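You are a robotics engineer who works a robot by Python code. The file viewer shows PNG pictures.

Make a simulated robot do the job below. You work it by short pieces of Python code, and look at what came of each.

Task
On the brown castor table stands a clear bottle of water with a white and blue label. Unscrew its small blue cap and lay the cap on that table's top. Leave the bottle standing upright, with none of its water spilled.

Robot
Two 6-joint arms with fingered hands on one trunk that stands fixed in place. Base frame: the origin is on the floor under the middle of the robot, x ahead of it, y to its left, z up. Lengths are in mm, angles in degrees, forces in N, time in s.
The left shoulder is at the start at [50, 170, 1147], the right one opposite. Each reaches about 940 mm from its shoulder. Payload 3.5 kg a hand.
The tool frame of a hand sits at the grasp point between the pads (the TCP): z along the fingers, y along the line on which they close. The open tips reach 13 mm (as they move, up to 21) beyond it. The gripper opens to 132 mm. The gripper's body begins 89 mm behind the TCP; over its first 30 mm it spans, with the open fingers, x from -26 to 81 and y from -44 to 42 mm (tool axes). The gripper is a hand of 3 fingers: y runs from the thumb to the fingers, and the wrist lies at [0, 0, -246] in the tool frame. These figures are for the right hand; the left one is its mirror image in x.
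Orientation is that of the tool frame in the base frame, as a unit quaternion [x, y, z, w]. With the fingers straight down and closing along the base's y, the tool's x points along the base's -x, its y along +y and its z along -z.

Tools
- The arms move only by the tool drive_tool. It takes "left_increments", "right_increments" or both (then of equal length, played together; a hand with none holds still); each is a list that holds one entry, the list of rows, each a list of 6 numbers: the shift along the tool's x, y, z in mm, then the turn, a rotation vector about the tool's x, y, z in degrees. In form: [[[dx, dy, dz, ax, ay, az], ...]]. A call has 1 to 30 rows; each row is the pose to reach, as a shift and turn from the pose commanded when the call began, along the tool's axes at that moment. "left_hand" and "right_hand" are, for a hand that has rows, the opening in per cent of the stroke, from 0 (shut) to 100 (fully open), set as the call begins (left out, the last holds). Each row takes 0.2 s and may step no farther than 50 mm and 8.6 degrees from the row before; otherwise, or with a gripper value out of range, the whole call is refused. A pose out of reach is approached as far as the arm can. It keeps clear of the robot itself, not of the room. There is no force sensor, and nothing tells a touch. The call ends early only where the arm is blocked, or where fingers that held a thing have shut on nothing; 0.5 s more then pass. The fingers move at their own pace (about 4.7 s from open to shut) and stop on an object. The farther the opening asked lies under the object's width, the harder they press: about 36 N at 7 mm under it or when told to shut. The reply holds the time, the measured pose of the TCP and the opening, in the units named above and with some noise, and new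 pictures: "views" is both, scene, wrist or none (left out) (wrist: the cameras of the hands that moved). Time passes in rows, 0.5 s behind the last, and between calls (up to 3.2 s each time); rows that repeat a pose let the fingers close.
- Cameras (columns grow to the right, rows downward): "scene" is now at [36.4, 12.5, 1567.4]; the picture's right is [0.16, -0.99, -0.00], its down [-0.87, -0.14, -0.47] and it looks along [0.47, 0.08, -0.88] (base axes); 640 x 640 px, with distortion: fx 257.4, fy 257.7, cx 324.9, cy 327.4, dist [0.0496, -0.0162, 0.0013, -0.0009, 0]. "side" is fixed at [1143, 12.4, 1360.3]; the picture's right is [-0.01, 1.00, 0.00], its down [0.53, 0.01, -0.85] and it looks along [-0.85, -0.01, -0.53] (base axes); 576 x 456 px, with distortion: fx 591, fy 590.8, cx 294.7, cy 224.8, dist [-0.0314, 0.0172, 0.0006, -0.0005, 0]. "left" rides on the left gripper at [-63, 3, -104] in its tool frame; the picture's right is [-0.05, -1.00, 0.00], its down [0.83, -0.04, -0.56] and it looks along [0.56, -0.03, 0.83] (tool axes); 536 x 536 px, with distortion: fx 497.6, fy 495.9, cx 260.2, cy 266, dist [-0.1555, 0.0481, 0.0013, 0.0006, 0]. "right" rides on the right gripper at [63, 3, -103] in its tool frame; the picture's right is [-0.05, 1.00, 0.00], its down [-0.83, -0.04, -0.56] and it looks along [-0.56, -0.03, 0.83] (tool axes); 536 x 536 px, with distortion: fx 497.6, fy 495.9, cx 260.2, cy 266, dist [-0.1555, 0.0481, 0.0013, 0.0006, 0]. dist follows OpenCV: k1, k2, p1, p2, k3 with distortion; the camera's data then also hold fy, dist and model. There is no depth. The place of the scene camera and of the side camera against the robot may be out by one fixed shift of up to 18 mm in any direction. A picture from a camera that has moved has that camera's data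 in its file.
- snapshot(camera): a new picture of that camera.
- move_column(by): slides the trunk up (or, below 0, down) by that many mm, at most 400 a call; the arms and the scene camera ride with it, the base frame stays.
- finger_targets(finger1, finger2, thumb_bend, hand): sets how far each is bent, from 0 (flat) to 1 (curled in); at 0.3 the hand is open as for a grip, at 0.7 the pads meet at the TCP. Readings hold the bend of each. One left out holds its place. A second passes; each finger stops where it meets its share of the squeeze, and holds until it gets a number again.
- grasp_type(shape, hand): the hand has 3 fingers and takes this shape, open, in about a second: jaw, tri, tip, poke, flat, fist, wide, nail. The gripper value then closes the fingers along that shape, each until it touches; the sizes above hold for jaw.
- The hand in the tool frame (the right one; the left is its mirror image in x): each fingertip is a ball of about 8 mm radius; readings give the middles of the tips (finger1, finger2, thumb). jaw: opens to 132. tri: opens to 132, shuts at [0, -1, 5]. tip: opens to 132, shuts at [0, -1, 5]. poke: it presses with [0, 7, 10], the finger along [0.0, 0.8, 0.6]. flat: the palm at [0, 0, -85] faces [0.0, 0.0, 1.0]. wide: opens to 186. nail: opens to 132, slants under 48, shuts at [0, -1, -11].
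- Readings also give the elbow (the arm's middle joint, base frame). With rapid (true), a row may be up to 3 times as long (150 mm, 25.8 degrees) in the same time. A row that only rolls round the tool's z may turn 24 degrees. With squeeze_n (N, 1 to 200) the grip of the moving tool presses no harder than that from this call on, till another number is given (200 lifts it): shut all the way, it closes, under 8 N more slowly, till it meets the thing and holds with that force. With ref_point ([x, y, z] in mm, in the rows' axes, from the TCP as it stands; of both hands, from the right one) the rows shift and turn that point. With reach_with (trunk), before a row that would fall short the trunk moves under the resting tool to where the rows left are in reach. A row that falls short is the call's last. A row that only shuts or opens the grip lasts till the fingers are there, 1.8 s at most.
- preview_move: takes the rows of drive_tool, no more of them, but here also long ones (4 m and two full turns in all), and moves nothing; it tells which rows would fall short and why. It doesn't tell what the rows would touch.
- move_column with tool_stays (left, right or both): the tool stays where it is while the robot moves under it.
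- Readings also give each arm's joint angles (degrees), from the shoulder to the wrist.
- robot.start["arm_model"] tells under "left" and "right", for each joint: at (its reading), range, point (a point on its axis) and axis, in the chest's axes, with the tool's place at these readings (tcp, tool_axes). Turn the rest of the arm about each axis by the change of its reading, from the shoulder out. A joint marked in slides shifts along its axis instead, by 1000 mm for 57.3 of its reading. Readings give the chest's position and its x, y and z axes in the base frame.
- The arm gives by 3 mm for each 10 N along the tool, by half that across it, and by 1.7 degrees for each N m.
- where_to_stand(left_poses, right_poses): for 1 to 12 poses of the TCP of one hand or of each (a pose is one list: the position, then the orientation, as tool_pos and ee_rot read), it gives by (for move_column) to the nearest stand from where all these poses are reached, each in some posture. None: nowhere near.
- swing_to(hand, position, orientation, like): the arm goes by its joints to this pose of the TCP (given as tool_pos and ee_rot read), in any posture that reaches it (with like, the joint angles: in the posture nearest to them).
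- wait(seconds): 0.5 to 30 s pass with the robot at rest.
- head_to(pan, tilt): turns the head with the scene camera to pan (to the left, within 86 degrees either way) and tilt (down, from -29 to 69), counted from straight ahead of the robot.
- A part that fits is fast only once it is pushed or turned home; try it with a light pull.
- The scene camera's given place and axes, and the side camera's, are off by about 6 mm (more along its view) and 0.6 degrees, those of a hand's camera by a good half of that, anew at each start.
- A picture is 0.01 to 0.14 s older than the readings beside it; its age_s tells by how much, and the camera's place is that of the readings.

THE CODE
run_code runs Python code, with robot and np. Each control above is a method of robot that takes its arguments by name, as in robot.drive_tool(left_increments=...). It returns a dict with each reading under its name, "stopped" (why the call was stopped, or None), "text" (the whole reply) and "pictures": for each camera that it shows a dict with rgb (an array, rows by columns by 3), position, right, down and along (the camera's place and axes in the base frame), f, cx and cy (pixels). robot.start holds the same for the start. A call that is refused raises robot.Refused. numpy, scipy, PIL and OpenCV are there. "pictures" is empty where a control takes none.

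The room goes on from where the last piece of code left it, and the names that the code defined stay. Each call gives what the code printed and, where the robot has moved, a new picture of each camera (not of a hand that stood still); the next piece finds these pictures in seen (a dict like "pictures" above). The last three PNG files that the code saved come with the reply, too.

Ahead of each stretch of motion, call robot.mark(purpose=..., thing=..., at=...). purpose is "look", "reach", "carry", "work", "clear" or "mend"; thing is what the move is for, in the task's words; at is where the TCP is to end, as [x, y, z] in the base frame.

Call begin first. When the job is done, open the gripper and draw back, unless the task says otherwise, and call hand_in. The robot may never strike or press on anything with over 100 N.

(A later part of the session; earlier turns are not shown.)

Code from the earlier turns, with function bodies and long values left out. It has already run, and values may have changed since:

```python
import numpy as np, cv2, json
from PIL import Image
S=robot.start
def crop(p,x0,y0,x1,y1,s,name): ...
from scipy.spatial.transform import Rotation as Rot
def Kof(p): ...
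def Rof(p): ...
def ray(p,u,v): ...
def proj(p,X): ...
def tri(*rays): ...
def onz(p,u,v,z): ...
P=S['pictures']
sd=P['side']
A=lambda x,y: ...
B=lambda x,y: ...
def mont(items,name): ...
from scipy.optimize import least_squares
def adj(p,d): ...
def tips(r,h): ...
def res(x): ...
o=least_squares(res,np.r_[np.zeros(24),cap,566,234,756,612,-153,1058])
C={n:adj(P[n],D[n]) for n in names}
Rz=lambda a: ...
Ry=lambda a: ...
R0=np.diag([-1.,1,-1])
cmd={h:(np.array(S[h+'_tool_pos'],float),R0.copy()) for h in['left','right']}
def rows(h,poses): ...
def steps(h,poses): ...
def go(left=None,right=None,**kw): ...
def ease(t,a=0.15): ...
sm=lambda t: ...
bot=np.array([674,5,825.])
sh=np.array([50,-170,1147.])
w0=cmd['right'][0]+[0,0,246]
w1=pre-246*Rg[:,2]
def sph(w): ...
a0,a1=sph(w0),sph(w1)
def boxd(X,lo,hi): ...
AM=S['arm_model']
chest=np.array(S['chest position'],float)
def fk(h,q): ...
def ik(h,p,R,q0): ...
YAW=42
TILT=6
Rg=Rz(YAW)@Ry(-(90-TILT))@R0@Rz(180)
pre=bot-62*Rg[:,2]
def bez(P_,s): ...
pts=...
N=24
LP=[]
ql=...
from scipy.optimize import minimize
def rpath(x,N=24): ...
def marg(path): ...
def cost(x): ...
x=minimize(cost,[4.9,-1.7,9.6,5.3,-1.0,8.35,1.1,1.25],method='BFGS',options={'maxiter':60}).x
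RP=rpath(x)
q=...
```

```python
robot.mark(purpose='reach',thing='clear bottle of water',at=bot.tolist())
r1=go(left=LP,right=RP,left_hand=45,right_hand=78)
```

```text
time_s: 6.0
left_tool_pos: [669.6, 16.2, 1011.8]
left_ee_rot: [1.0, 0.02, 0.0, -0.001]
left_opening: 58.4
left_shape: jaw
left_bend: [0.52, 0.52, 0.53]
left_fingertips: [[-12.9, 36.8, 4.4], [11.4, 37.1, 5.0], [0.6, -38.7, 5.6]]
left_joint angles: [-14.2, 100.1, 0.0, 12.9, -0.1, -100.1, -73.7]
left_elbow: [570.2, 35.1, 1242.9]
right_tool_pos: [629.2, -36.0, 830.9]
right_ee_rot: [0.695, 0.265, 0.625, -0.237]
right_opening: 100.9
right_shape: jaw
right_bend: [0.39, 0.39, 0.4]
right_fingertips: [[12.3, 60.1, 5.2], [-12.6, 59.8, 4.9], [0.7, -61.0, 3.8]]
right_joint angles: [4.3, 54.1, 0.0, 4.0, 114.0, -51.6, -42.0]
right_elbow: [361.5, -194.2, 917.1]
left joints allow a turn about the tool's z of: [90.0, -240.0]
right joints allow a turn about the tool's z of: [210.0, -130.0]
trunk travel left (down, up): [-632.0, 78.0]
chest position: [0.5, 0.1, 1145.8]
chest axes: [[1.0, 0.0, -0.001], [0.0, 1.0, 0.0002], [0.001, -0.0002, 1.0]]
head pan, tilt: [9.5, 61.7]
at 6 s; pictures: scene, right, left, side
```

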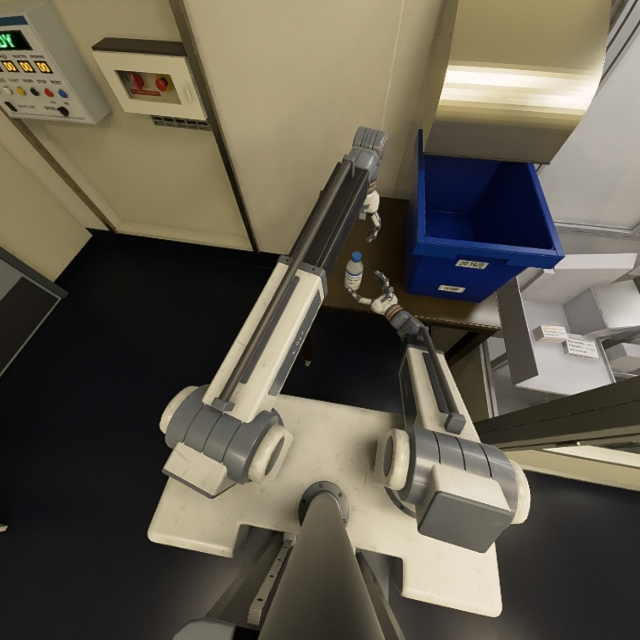

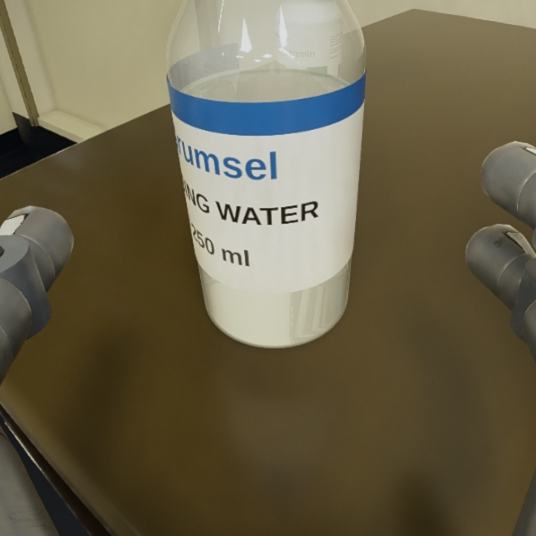

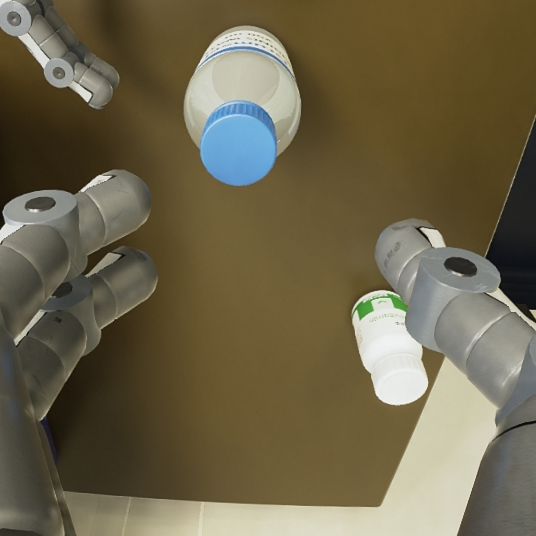

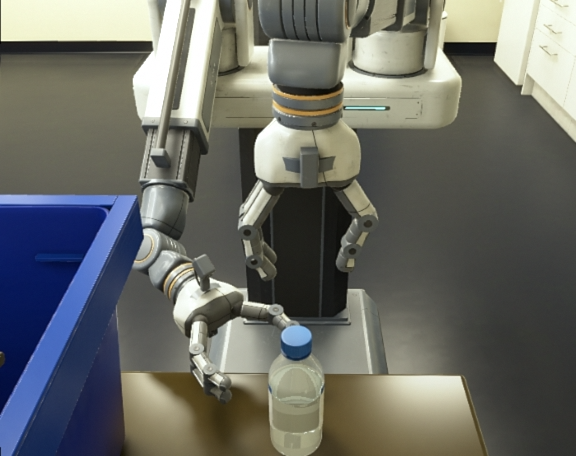

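```python
P1=dict(seen)
crop(P1['left'],170,10,320,200,6,'a.png');crop(P1['right'],150,0,390,360,3,'b.png');crop(P1['side'],180,230,380,430,5,'c.png')
L=P1['left'];Rr=P1['right']
print(L['position'],Rr['position'])
print(tri(ray(L,238.5,150.5),ray(C['side'],*B(465,180)),ray(C['scene'],*A(461,511))))
print('own tips L',proj(L,tips(r1,'left')),'R tips in L',proj(L,tips(r1,'right')),'own tips R',proj(Rr,tips(r1,'right')))
print('side',(proj(C['side'],tips(r1,'left'))+.5-[180,230])*5,(proj(C['side'],tips(r1,'right'))+.5-[180,230])*5)
```

```text
[ 604.9    8.7 1115.5] [ 559.  -103.1  905.2]
(array([676.7,   5.6, 916.5]), [3.0, 1.2, 2.7])
own tips L [[117.  191.3]
 [125.8 272.5]
 [413.7 249.3]] R tips in L [[ 92.8  82.7]
 [101.8  68.7]
 [269.  -72.2]] own tips R [[501.1 182.8]
 [482.2 267. ]
 [ 29.5 246.8]]
side [[449.  133.2]
 [446.1 207.7]
 [829.7 168.9]] [[223.5 765.6]
 [224.8 832.5]
 [615.7 553.1]]
at 6 s; pictures: a.png, b.png, c.png
```

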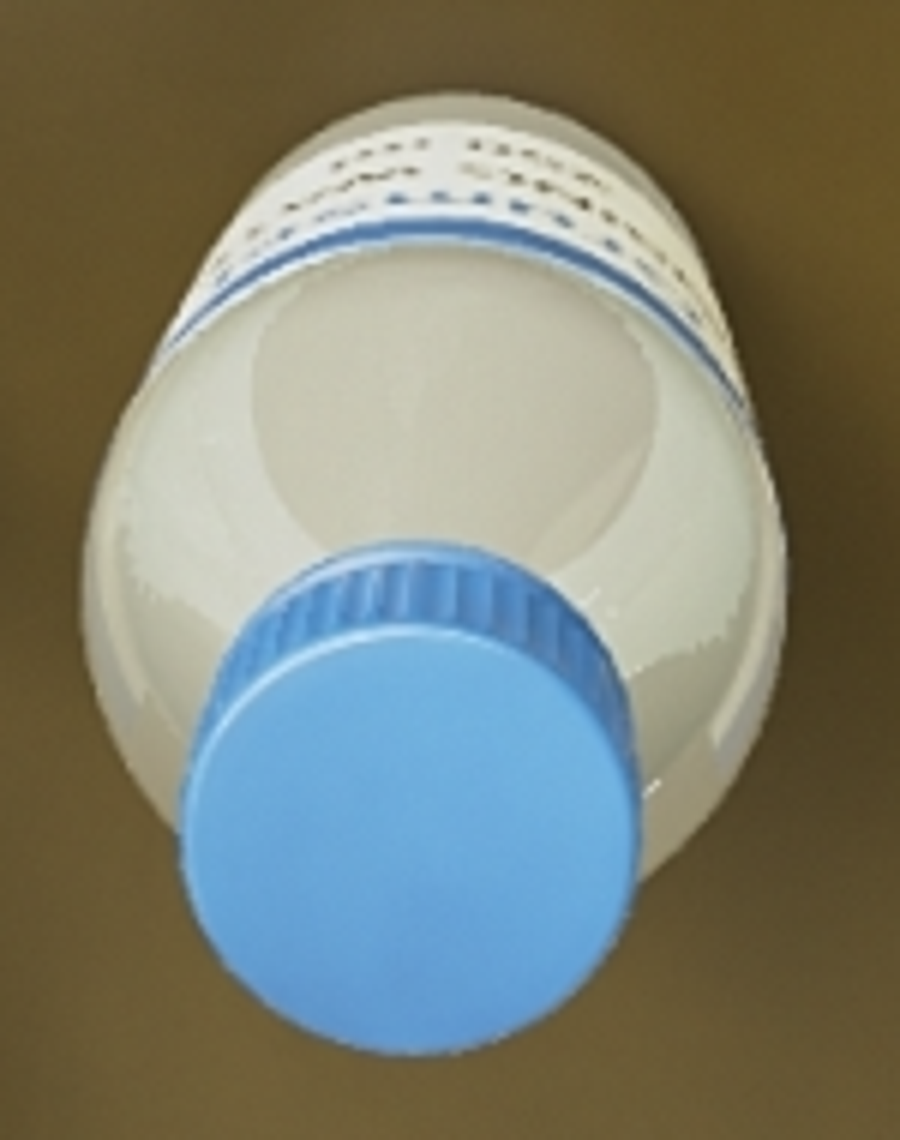

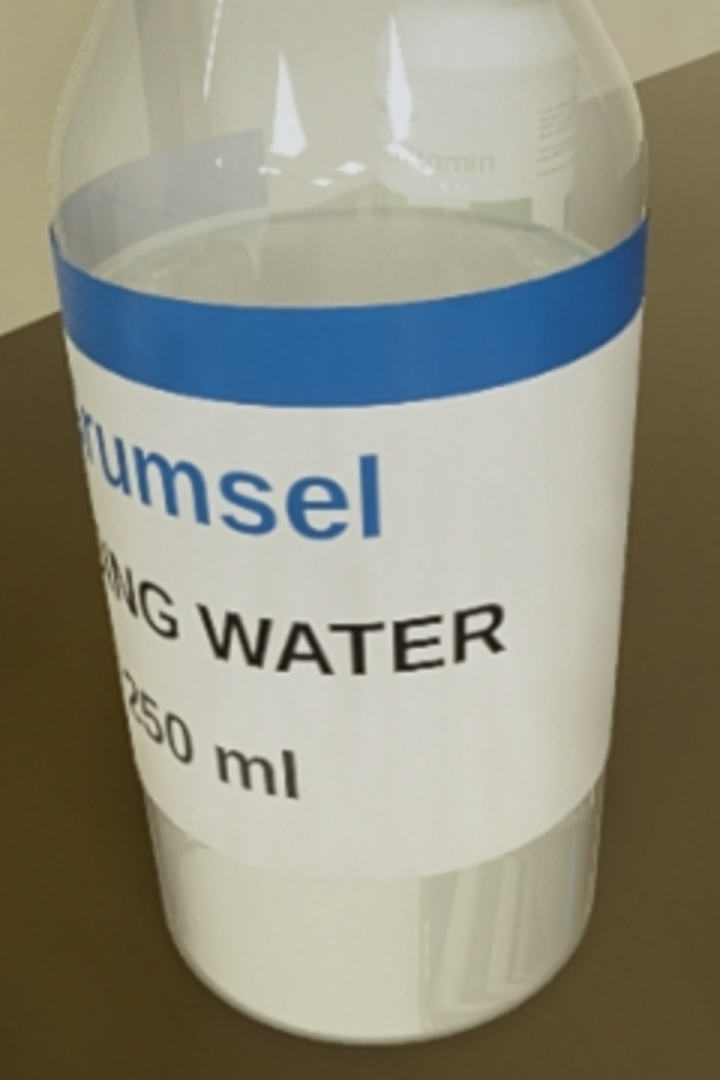

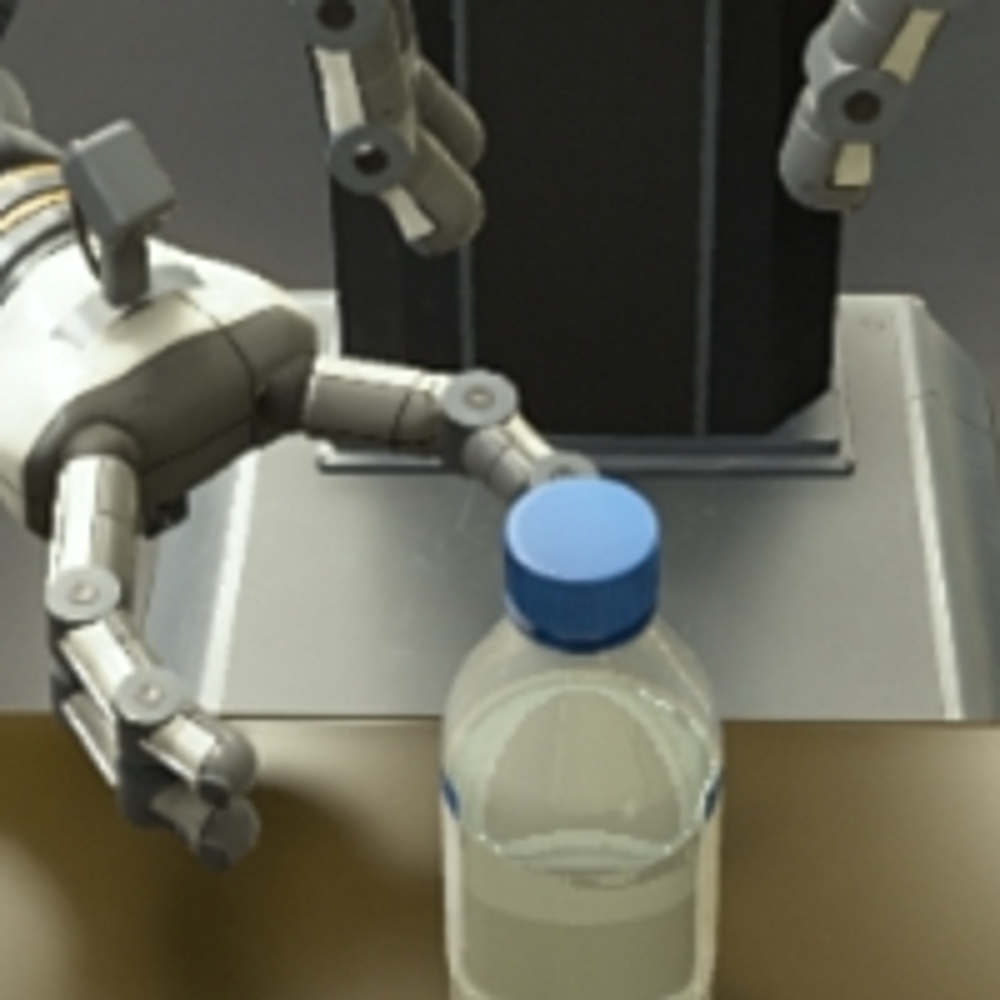

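```python
def adjc(p,d):
    R=Rof(p).T
    return adj(p,np.r_[R@d[:3],R@d[3:6]])
def cv(x0,y0,s,l):return [(x0+a/s-.5,y0+b/s-.5) for a,b in l]
def circ_res(p,uvs,c,r):return [np.linalg.norm(onz(p,u,v,c[2])[:2]-c[:2])-r for u,v in uvs]
def sil_res(p,uvs,c,r):
    o=[]
    for u,v in uvs:
        a,d=ray(p,u,v);n=np.array([-d[1],d[0]]);n/=np.linalg.norm(n);o.append(abs((np.array(c[:2])-a[:2])@n)-r)
    return o
def ntips(r,h,op=None):
    f=np.array(r[h+'_fingertips']);y=(f[0,1]+f[1,1]-f[2,1]-1)/3;sg=1 if h=='right' else -1
    return np.array([[12*sg,y,5],[-12*sg,y,5],[0,-y-1,4.4]])@Rot.from_quat(r[h+'_ee_rot']).as_matrix().T+r[h+'_tool_pos']
tl,tr=ntips(r1,'left'),ntips(r1,'right')
def res2(x):
    r=list(res(x[:33]));Cs=adj(P['side'],x[6:12]);Cc=adj(P['scene'],x[0:6]);Cl=adjc(L,x[33:39]);Cr=adjc(Rr,x[39:45])
    c=x[24:27];rb,rc,zt,zl,zb=x[45:50];at=lambda z:np.r_[c[:2],z]
    r+=list(x[33:36]/2.2)+list(x[36:39]/.25)+list(x[39:42]/2.2)+list(x[42:45]/.25)
    r+=list((proj(Cs,np.r_[tl,tr[:2]])-cv(180,230,5,[(450,135),(446,213),(820,168),(222,764),(225,828)])).ravel()/0.8)
    r+=list((proj(Cl,tl)-[(119,202),(128,276),(411,255)]).ravel()/3)
    r+=list((proj(Cl,tr[:2])-[(97,93),(105,79)]).ravel()/2.5)
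    r+=list((proj(Cr,tr)-[(514,175),(496,255),(41,239)]).ravel()/3)
    r+=[e/.3 for e in circ_res(Cl,cv(170,10,6,[(181,845),(640,850),(412,1055),(250,995),(575,990),(410,620)]),c,rc)]
    r+=[e/.4 for e in circ_res(Cl,cv(170,10,6,[(430,241),(270,278),(600,284),(700,360),(180,345)]),at(zt),rb)]
    r+=[e/.6 for e in circ_res(Cr,cv(150,0,3,[(100,278),(200,302),(330,307),(480,292),(600,257)]),at(zt),rb)]
    r+=[e/.6 for e in circ_res(Cr,cv(150,0,3,[(200,845),(370,879),(520,850)]),at(zl),rb)]
    r+=[e/.6 for e in circ_res(Cr,cv(150,0,3,[(250,1018),(380,1043),(520,1008)]),at(zb+2),rb-1.5)]
    r+=[e/.3 for e in sil_res(Cr,cv(150,0,3,[(51,235),(66,335),(144,780),(648,220),(642,310),(607,770)]),c,rb)]
    r+=[e/.5 for e in sil_res(Cs,[B(268,540),B(664,540),B(277,780),B(651,780)],c,rb)]
    return np.array(r)
o2=least_squares(res2,np.r_[o.x,np.zeros(12),30,16,850,790,755]);X=o2.x
print(o2.cost,'cap',X[24:27],'corner',X[27:30],'L',X[33:39],'R',X[39:45],'rb rc zt zl zb',X[45:])
sg=np.sqrt(np.diag(np.linalg.inv(o2.jac.T@o2.jac)));print(sg[24:27],sg[45:])
CS=lambda p:adj(p,X[6:12]);CC=lambda p:adj(p,X[:6]);CL=lambda p:adjc(p,X[33:39]);CR=lambda p:adjc(p,X[39:45])
c0=X[24:27].copy();rb,rc=X[45:47]
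for dz in range(0,26,2):print(dz,(proj(CS(sd),c0+[rc,0,-dz])[0]+.5-[230,310])*7,(proj(CL(L),c0+[-rc,0,-dz])[0]+.5-[170,10])*6)
crop(P1['side'],270,318,325,373,16,'a.png')
```

```text
24.389206137344946 cap [676.1   5.4 916.9] corner [564.6 234.7 743. ] L [ 0.1 -0.4 -4.   0.6 -0.1  0. ] R [-2.6  2.   0.8 -0.1 -0.1  0.1] rb rc zt zl zb [ 31.6  16.3 853.2 782.9 749.7]
[0.4 0.3 0.6] [0.2 0.2 0.6 0.8 1. ]
0 [461.1 257.7] [423.5 621.7]
2 [461.1 267.6] [424.5 613.6]
4 [461.2 277.4] [425.6 605.8]
6 [461.3 287.2] [426.5 598. ]
8 [461.4 296.9] [427.5 590.4]
10 [461.4 306.7] [428.5 582.9]
12 [461.5 316.4] [429.4 575.6]
14 [461.6 326. ] [430.4 568.4]
16 [461.6 335.6] [431.3 561.2]
18 [461.7 345.2] [432.2 554.3]
20 [461.8 354.8] [433.1 547.4]
22 [461.9 364.3] [434.  540.6]
24 [461.9 373.8] [434.8 533.9]
at 6 s; pictures: a.png
```

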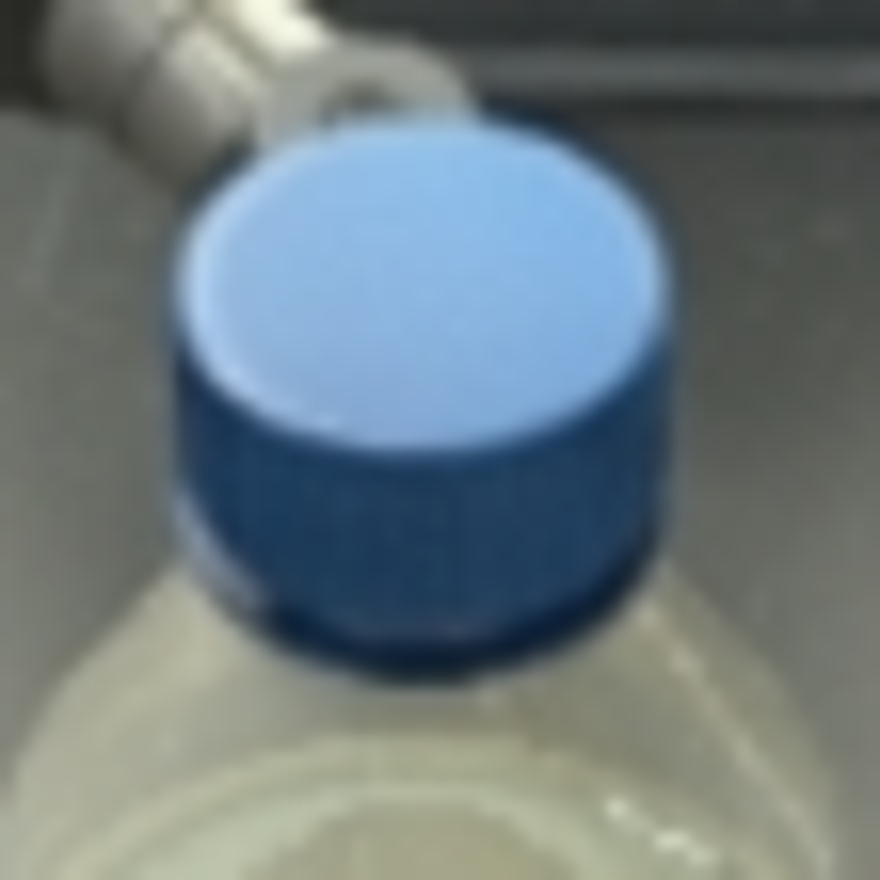

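```python
s_=robot.snapshot(camera='left');print(s_.keys())
def avg(n=12):
    rs=[robot.snapshot(camera='side') for _ in range(n)];o={}
    for k in rs[0]:
        if any(k.endswith(e) for e in('tool_pos','fingertips','opening','joint angles','bend')):o[k]=np.mean([r[k] for r in rs],0)
        if k.endswith('ee_rot'):o[k]=Rot.from_quat([r[k] for r in rs]).mean().as_quat()
    o['t']=rs[-1].get('time_s');return o
if 'left_tool_pos' in s_:
    a=avg();print(a);print(cmd['left'][0],cmd['right'][0])
```

```text
dict_keys(['stopped', 'text', 'taken', 'pictures'])
at 6 s; pictures: none, as the robot has not moved
```

```python
for h,off in(('left',[-63,3,-104]),('right',[63,3,-103])):
    ps=np.array([robot.snapshot(camera=h)['pictures'][h]['position'] for _ in range(6)])
    print(h,ps.std(0),ps.mean(0)-cmd[h][1]@off,cmd[h][0],fk(h,r1[h+'_joint angles'])[0])
    print('  start',P[h]['position']-R0@off,S[h+'_tool_pos'],fk(h,AM[h]['at'])[0])
```

```text
left [0. 0. 0.] [ 667.8   13.9 1011.5] [ 668.   15. 1010.] [ 665.3   14.9 1013.9]
  start [ 585.   229.3 1047.4] [584.1, 229.9, 1046.1] [ 583.   229.6 1048.7]
right [0. 0. 0.] [628.2 -36.7 831.8] [628.2 -36.3 831.5] [628.1 -36.4 833.9]
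  start [ 505.1 -238.5 1070.8] [505.0, -238.6, 1070.0] [ 504.  -237.9 1071.7]
at 6 s; pictures: none, as the robot has not moved
```

```python
offL=np.array([0.3,-0.3,1.7])
g=np.r_[c0[:2],826.]-3.5*Rg[:,2]
pl=c0+[0,0,36]-offL
N=12;p0=cmd['right'][0];l0=cmd['left'][0]
RP=[(p0+(g-p0)*sm(i/N),Rg) for i in range(1,N+1)]
LP=[(l0+(pl-l0)*sm(i/N),Rz(-178-88*ease(i/N,0.12))@R0) for i in range(1,N+1)]
print(steps('left',LP))
t=robot.preview_move(left_increments=rows('left',LP),right_increments=rows('right',RP))['text'];print(t)
assert 'every row' in t
robot.mark(purpose='reach',thing='clear bottle of water',at=g.tolist())
r2=go(left=LP,right=RP,right_hand=64,left_hand=38)
r3=go(right=[cmd['right']],right_hand=0,squeeze_n=32)
```

```text
(np.float64(7.441036302287553), np.float64(8.333333333333393))
every row is in reach
left fingertips at the last pose, as now bent (base frame): [[637.0, 14.0, 948.0], [639.0, -10.0, 948.0], [714.0, 8.0, 948.0]]
right fingertips at the last pose, as now bent (base frame): [[718.0, -37.0, 839.0], [716.0, -39.0, 815.0], [635.0, 51.0, 827.0]]
time_s: 8.8
left_tool_pos: [675.0, 5.0, 952.6]
left_ee_rot: [0.73, -0.683, 0.0, 0.0]
left_opening: 51.2
left_shape: jaw
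left_bend: [0.55, 0.55, 0.54]
left_fingertips: [[-11.9, 33.0, 5.3], [11.4, 32.9, 5.5], [-0.7, -34.0, 4.0]]
left_joint angles: [-14.8, 94.8, 0.0, 13.1, 0.0, -94.8, -161.3]
left_elbow: [580.1, 29.6, 1193.4]
right_tool_pos: [673.5, 4.3, 827.4]
right_ee_rot: [0.695, 0.265, 0.625, -0.237]
right_opening: 83.8
right_shape: jaw
right_bend: [0.45, 0.45, 0.45]
right_fingertips: [[12.1, 49.6, 4.4], [-11.9, 49.9, 5.4], [0.2, -51.0, 3.9]]
right_joint angles: [-1.4, 56.5, 0.0, 6.2, 117.1, -46.4, -41.8]
right_elbow: [407.7, -162.1, 909.8]
left joints allow a turn about the tool's z of: [10.0, -330.0]
right joints allow a turn about the tool's z of: [210.0, -130.0]
trunk travel left (down, up): [-632.0, 78.0]
chest position: [0.6, 0.1, 1145.8]
chest axes: [[1.0, 0.0, -0.001], [0.0, 1.0, 0.0002], [0.001, -0.0002, 1.0]]
head pan, tilt: [9.5, 61.7]
time_s: 10.7
left_tool_pos: [675.1, 5.1, 952.8]
left_ee_rot: [0.731, -0.682, 0.0, 0.0]
left_opening: 51.2
left_shape: jaw
left_bend: [0.55, 0.55, 0.54]
left_fingertips: [[-11.9, 33.0, 5.3], [11.4, 32.9, 5.5], [-0.7, -34.0, 4.0]]
left_joint angles: [-14.8, 94.8, 0.0, 13.1, 0.0, -94.8, -161.1]
left_elbow: [580.1, 29.6, 1193.4]
right_tool_pos: [673.5, 4.5, 827.3]
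right_ee_rot: [0.695, 0.266, 0.624, -0.238]
right_opening: 53.4
right_shape: jaw
right_bend: [0.54, 0.54, 0.53]
right_fingertips: [[12.3, 33.7, 4.5], [-11.3, 34.5, 5.1], [-0.1, -36.1, 4.3]]
right_joint angles: [-1.4, 56.5, 0.0, 6.2, 117.1, -46.4, -41.9]
right_elbow: [407.7, -162.1, 909.8]
right joints allow a turn about the tool's z of: [210.0, -130.0]
trunk travel left (down, up): [-632.0, 78.0]
chest position: [0.6, 0.2, 1145.8]
chest axes: [[1.0, 0.0, -0.0011], [0.0, 1.0, 0.0001], [0.0011, -0.0001, 1.0]]
head pan, tilt: [9.5, 61.7]
at 11 s; pictures: scene, right, left, side
```

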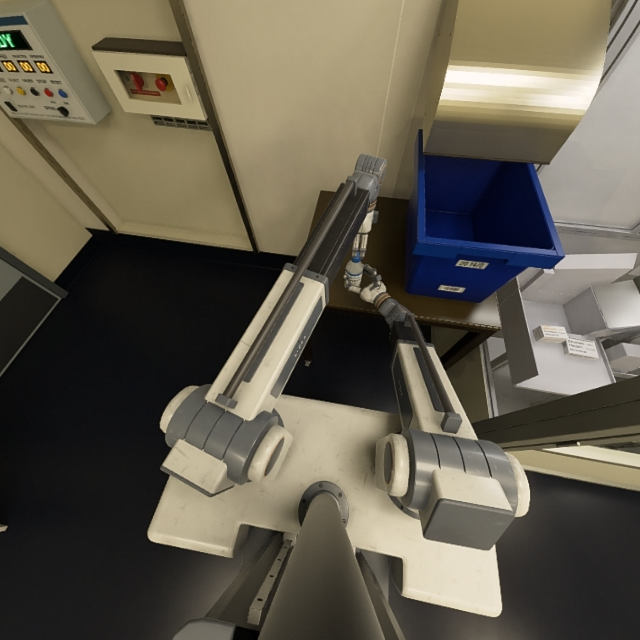

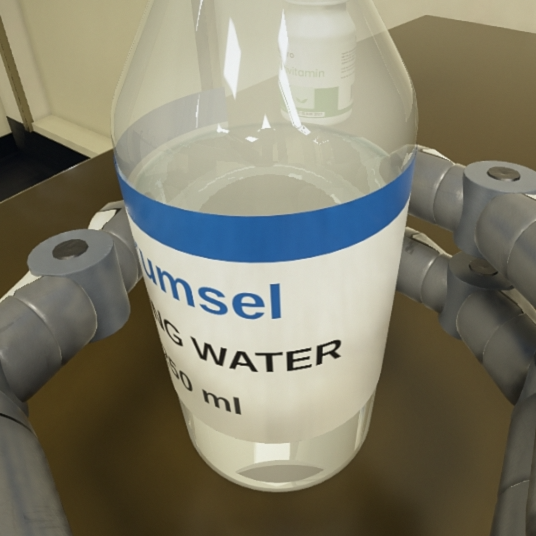

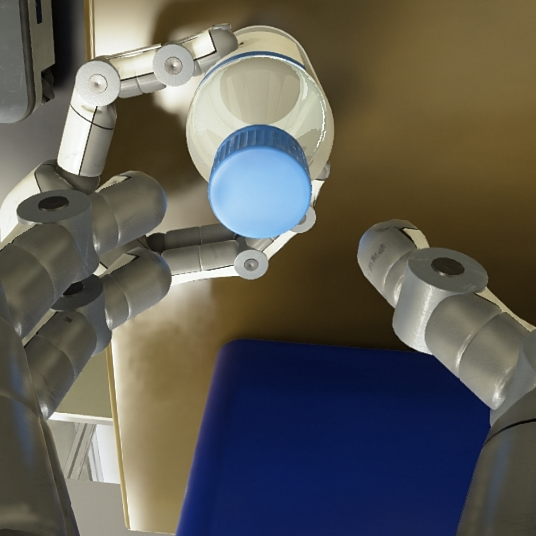

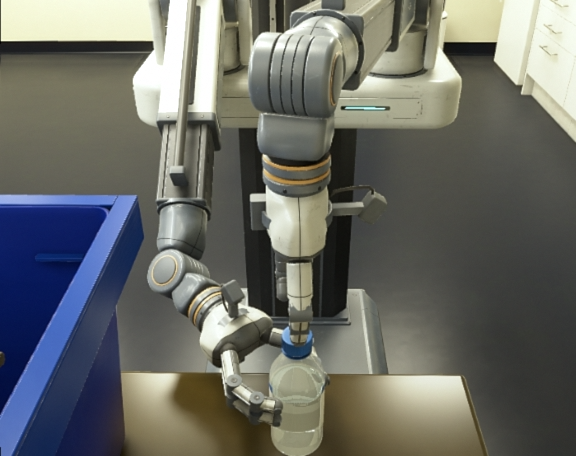

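```python
P2=dict(seen)
def over(p,x0,y0,x1,y1,s,name,pts=(),circs=()):
    im=np.array(Image.fromarray(np.asarray(p['rgb']).astype(np.uint8)).crop((x0,y0,x1,y1)).resize(((x1-x0)*s,(y1-y0)*s),Image.BICUBIC))
    f=lambda Y:((proj(p,Y)+.5-[x0,y0])*s).round().astype(np.int32)
    for Y in pts:
        u=f(Y)[0];rr=int(8*p['f']/((Y-p['position'])@p['along'])*s);cv2.circle(im,(int(u[0]),int(u[1])),rr,(255,0,0),1)
    th=np.linspace(0,2*np.pi,90)
    for c,r in circs:cv2.polylines(im,[f(np.array(c)+r*np.c_[np.cos(th),np.sin(th),0*th])],True,(0,255,0),1)
    Image.fromarray(im).save(name)
cs=[(c0,rc),(np.r_[c0[:2],853.2],rb),(np.r_[c0[:2],782.9],rb),(np.r_[c0[:2],751.7],rb-1.5)]
T=np.r_[ntips(r3,'left'),ntips(r3,'right')]
over(CL(P2['left']),100,0,440,320,3,'a.png',T,cs[:2]);over(CR(P2['right']),0,0,536,536,2,'b.png',T[3:],cs[1:]);over(CS(P2['side']),230,300,370,456,7,'c.png',T,cs)
```

```text
at 11 s; pictures: a.png, b.png, c.png
```

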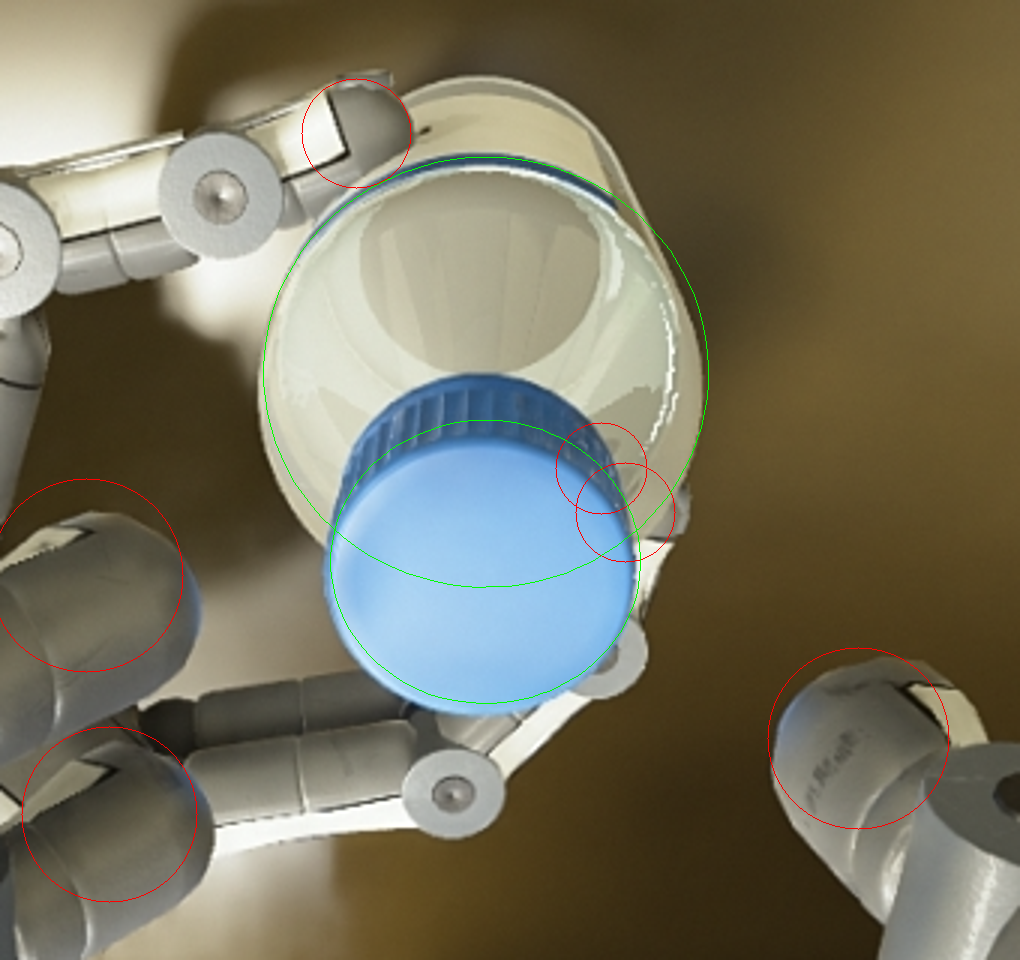

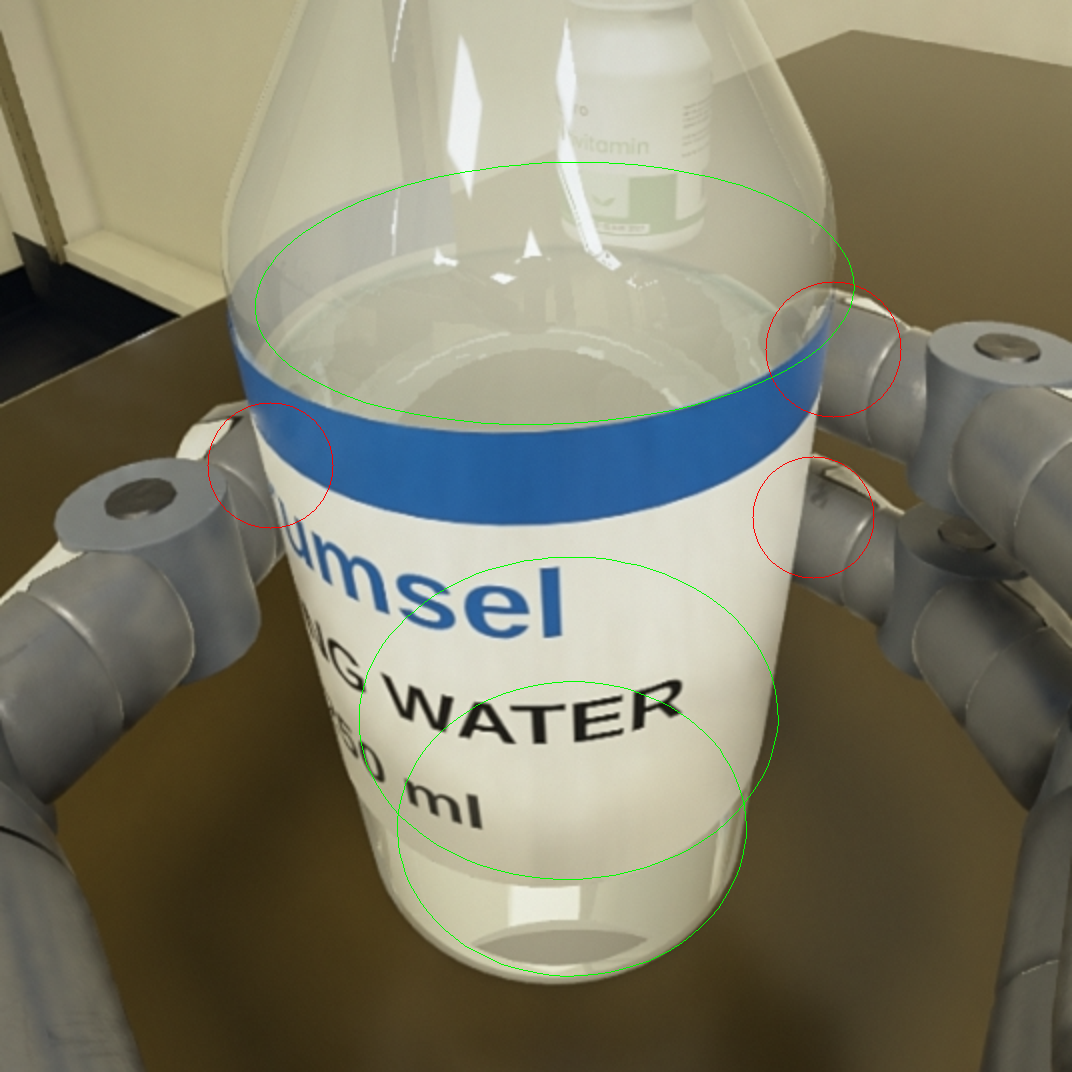

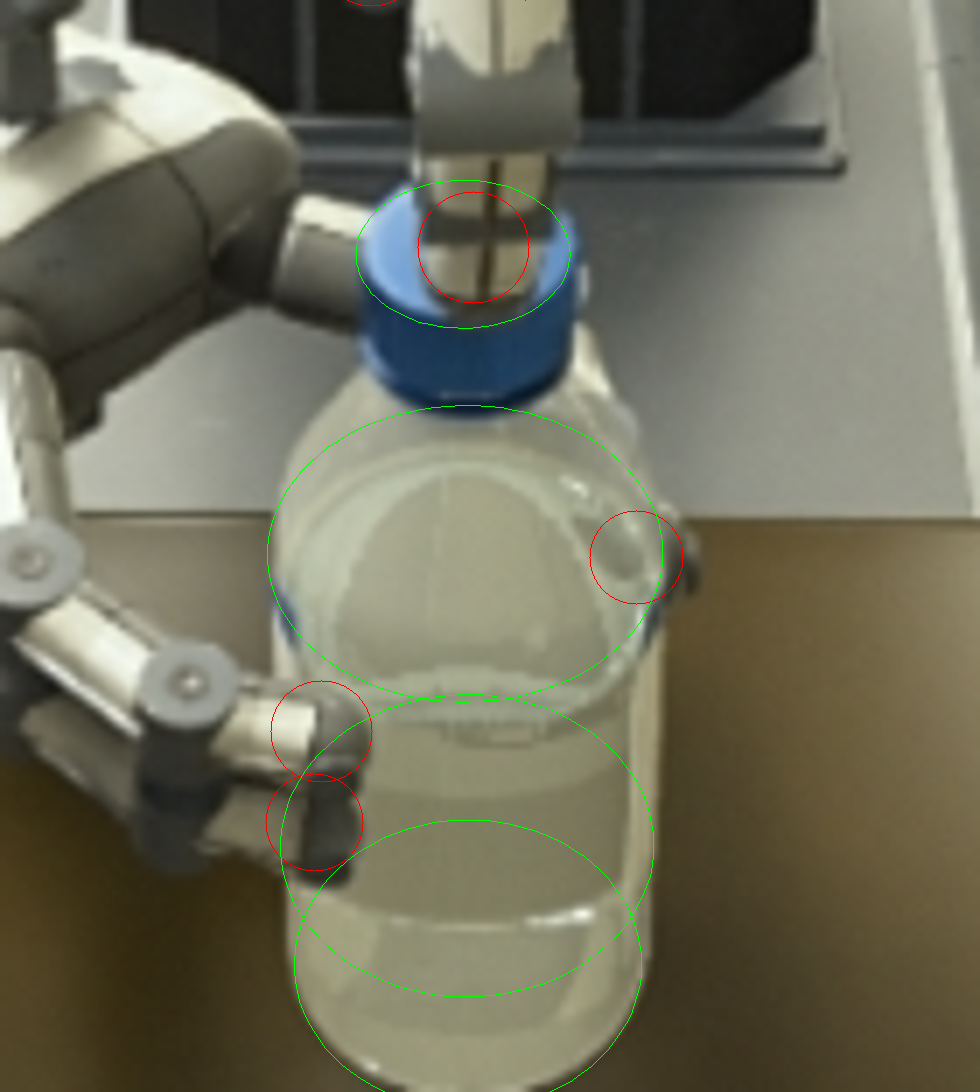

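```python
print(P2['left']['position']-cmd['left'][1]@[-63,3,-104],cmd['left'][0])
l0,Rl=cmd['left'];tg=np.array([676.3,6.3,911.4])
robot.mark(purpose='reach',thing='small blue cap',at=[676,6,913])
r4=go(left=[(l0+(tg-l0)*sm(i/6),Rl) for i in range(1,7)],views='wrist')
r5=go(left=[cmd['left']],left_hand=0,squeeze_n=200)
crop(r4['pictures']['left'],100,120,440,400,3,'a.png')
```

```text
[675.9   4.5 953.6] [675.8   5.7 951.2]
time_s: 12.2
left_tool_pos: [676.4, 5.0, 912.7]
left_ee_rot: [0.731, -0.682, 0.0, 0.0]
left_opening: 51.2
left_shape: jaw
left_bend: [0.55, 0.55, 0.54]
left_fingertips: [[-11.9, 33.0, 5.3], [11.4, 32.9, 5.5], [-0.7, -34.0, 4.0]]
left_joint angles: [-14.8, 91.3, 0.0, 13.0, 0.0, -91.3, -161.2]
left_elbow: [578.6, 30.9, 1161.1]
right_tool_pos: [673.5, 4.4, 827.3]
right_ee_rot: [0.695, 0.265, 0.625, -0.237]
right_opening: 53.2
right_shape: jaw
right_bend: [0.55, 0.54, 0.53]
right_fingertips: [[12.3, 33.7, 4.5], [-11.3, 34.5, 5.1], [-0.1, -36.1, 4.3]]
right_joint angles: [-1.4, 56.5, 0.0, 6.2, 117.1, -46.4, -41.9]
right_elbow: [407.7, -162.1, 909.8]
left joints allow a turn about the tool's z of: [10.0, -330.0]
trunk travel left (down, up): [-632.0, 78.0]
chest position: [0.6, 0.1, 1145.8]
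chest axes: [[1.0, 0.0, -0.0011], [0.0, 1.0, 0.0001], [0.0011, -0.0001, 1.0]]
head pan, tilt: [9.5, 61.7]
time_s: 14.1
left_tool_pos: [676.3, 5.0, 912.4]
left_ee_rot: [0.731, -0.682, -0.001, 0.001]
left_opening: 26.2
left_shape: jaw
left_bend: [0.63, 0.63, 0.63]
left_fingertips: [[-12.0, 19.9, 5.4], [11.8, 19.8, 4.8], [0.5, -18.7, 3.9]]
left_joint angles: [-14.8, 91.2, 0.0, 13.0, 0.0, -91.3, -161.2]
left_elbow: [580.2, 29.3, 1157.3]
right_tool_pos: [673.3, 4.5, 827.4]
right_ee_rot: [0.694, 0.266, 0.625, -0.238]
right_opening: 53.2
right_shape: jaw
right_bend: [0.55, 0.55, 0.53]
right_fingertips: [[12.3, 33.7, 4.5], [-11.3, 34.5, 5.1], [-0.1, -36.1, 4.3]]
right_joint angles: [-1.4, 56.5, 0.0, 6.2, 117.1, -46.4, -41.9]
right_elbow: [407.7, -162.1, 909.8]
left joints allow a turn about the tool's z of: [10.0, -330.0]
trunk travel left (down, up): [-632.0, 78.0]
chest position: [0.7, 0.1, 1145.8]
chest axes: [[1.0, 0.0, -0.0011], [0.0, 1.0, 0.0002], [0.0011, -0.0002, 1.0]]
head pan, tilt: [9.5, 61.7]
at 14 s; pictures: scene, left, side, a.png
```

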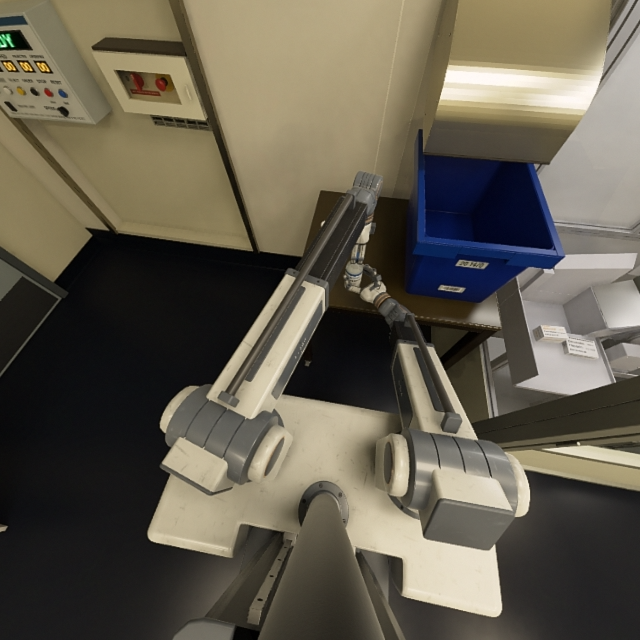

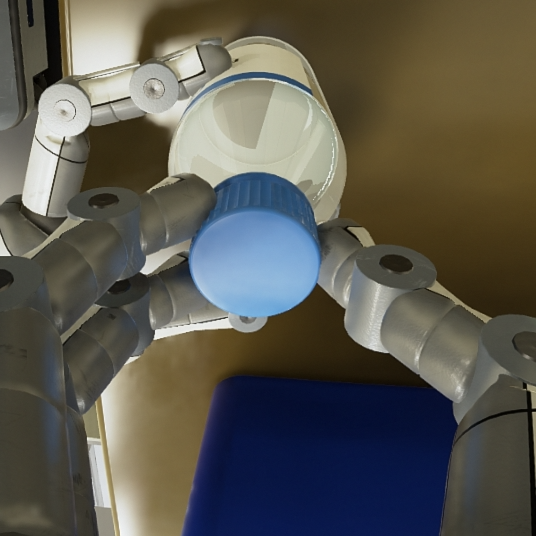

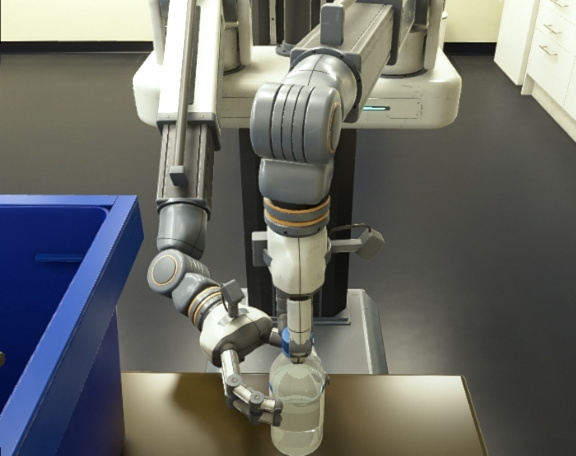

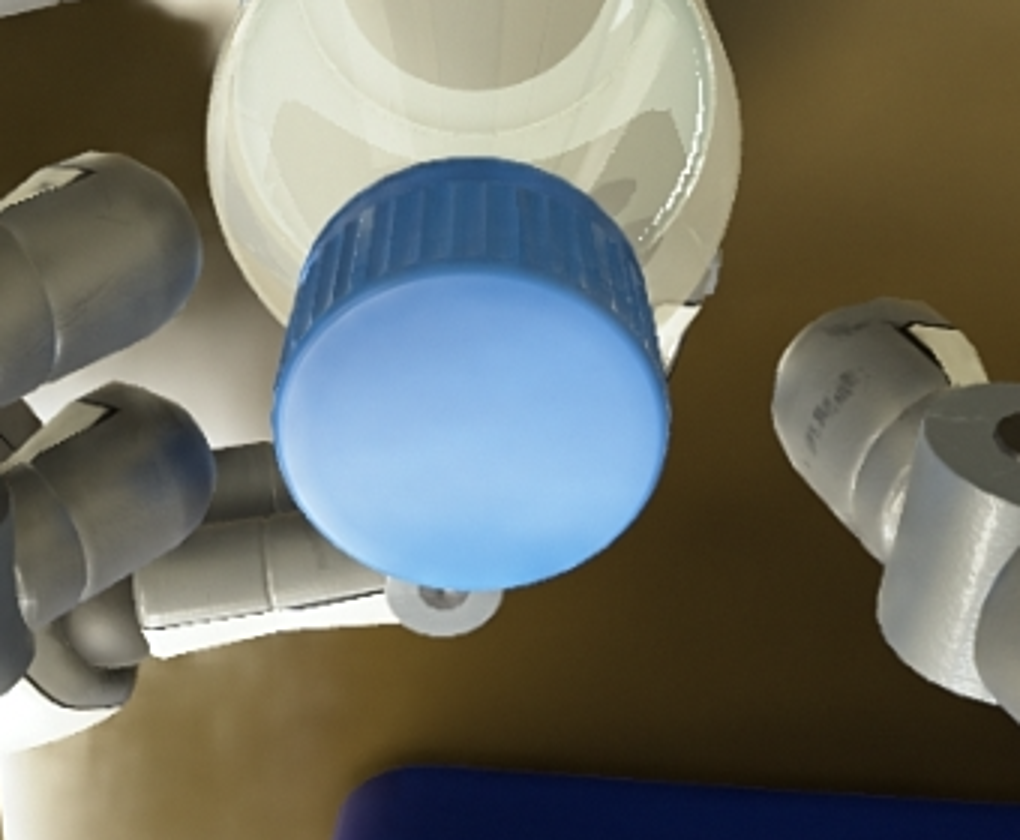

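```python
P3=dict(seen);P3['right']=robot.snapshot(camera='right')['pictures']['right']
pg,Rl=cmd['left'];cy=np.array([0,2.2,0]);axis=pg+Rl@cy
def turnpose(a,lift=0):
    R=Rz(a)@Rl;return axis-R@cy+[0,0,3.0*a/360+lift],R
robot.mark(purpose='work',thing='small blue cap',at=[676,6,915])
r6=go(left=[turnpose(a) for a in(3,8,15,23,31,39,45)])
rr=robot.snapshot(camera='right')['pictures']['right'];ll=robot.snapshot(camera='left')['pictures']['left']
mont([(P3['right'],0,0,536,536,1),(rr,0,0,536,536,1)],'a.png');mont([(P3['left'],165,150,180,180,3),(ll,165,150,180,180,3)],'b.png')
```

```text
time_s: 16.0
left_tool_pos: [674.0, 7.9, 913.6]
left_ee_rot: [0.937, -0.35, -0.003, 0.002]
left_opening: 23.3
left_shape: jaw
left_bend: [0.71, 0.61, 0.63]
left_fingertips: [[-12.6, 6.3, 1.0], [11.8, 22.8, 5.0], [-0.4, -15.4, 2.0]]
left_joint angles: [-14.5, 91.3, 0.0, 12.9, 0.1, -91.7, -116.5]
left_elbow: [577.5, 34.1, 1157.9]
right_tool_pos: [675.1, 2.1, 828.6]
right_ee_rot: [0.695, 0.263, 0.622, -0.246]
right_opening: 53.5
right_shape: jaw
right_bend: [0.53, 0.54, 0.53]
right_fingertips: [[11.6, 34.2, 5.9], [-12.0, 35.1, 5.4], [0.4, -34.9, 3.0]]
right_joint angles: [-1.0, 56.7, 0.0, 6.3, 116.1, -47.1, -40.2]
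right_elbow: [411.2, -163.5, 911.3]
left joints allow a turn about the tool's z of: [50.0, -280.0]
trunk travel left (down, up): [-632.0, 78.0]
chest position: [0.5, 0.2, 1145.8]
chest axes: [[1.0, 0.0, -0.0009], [0.0, 1.0, 0.0001], [0.0009, -0.0001, 1.0]]
head pan, tilt: [9.5, 61.7]
at 16 s; pictures: scene, right, left, side, a.png, b.png
```

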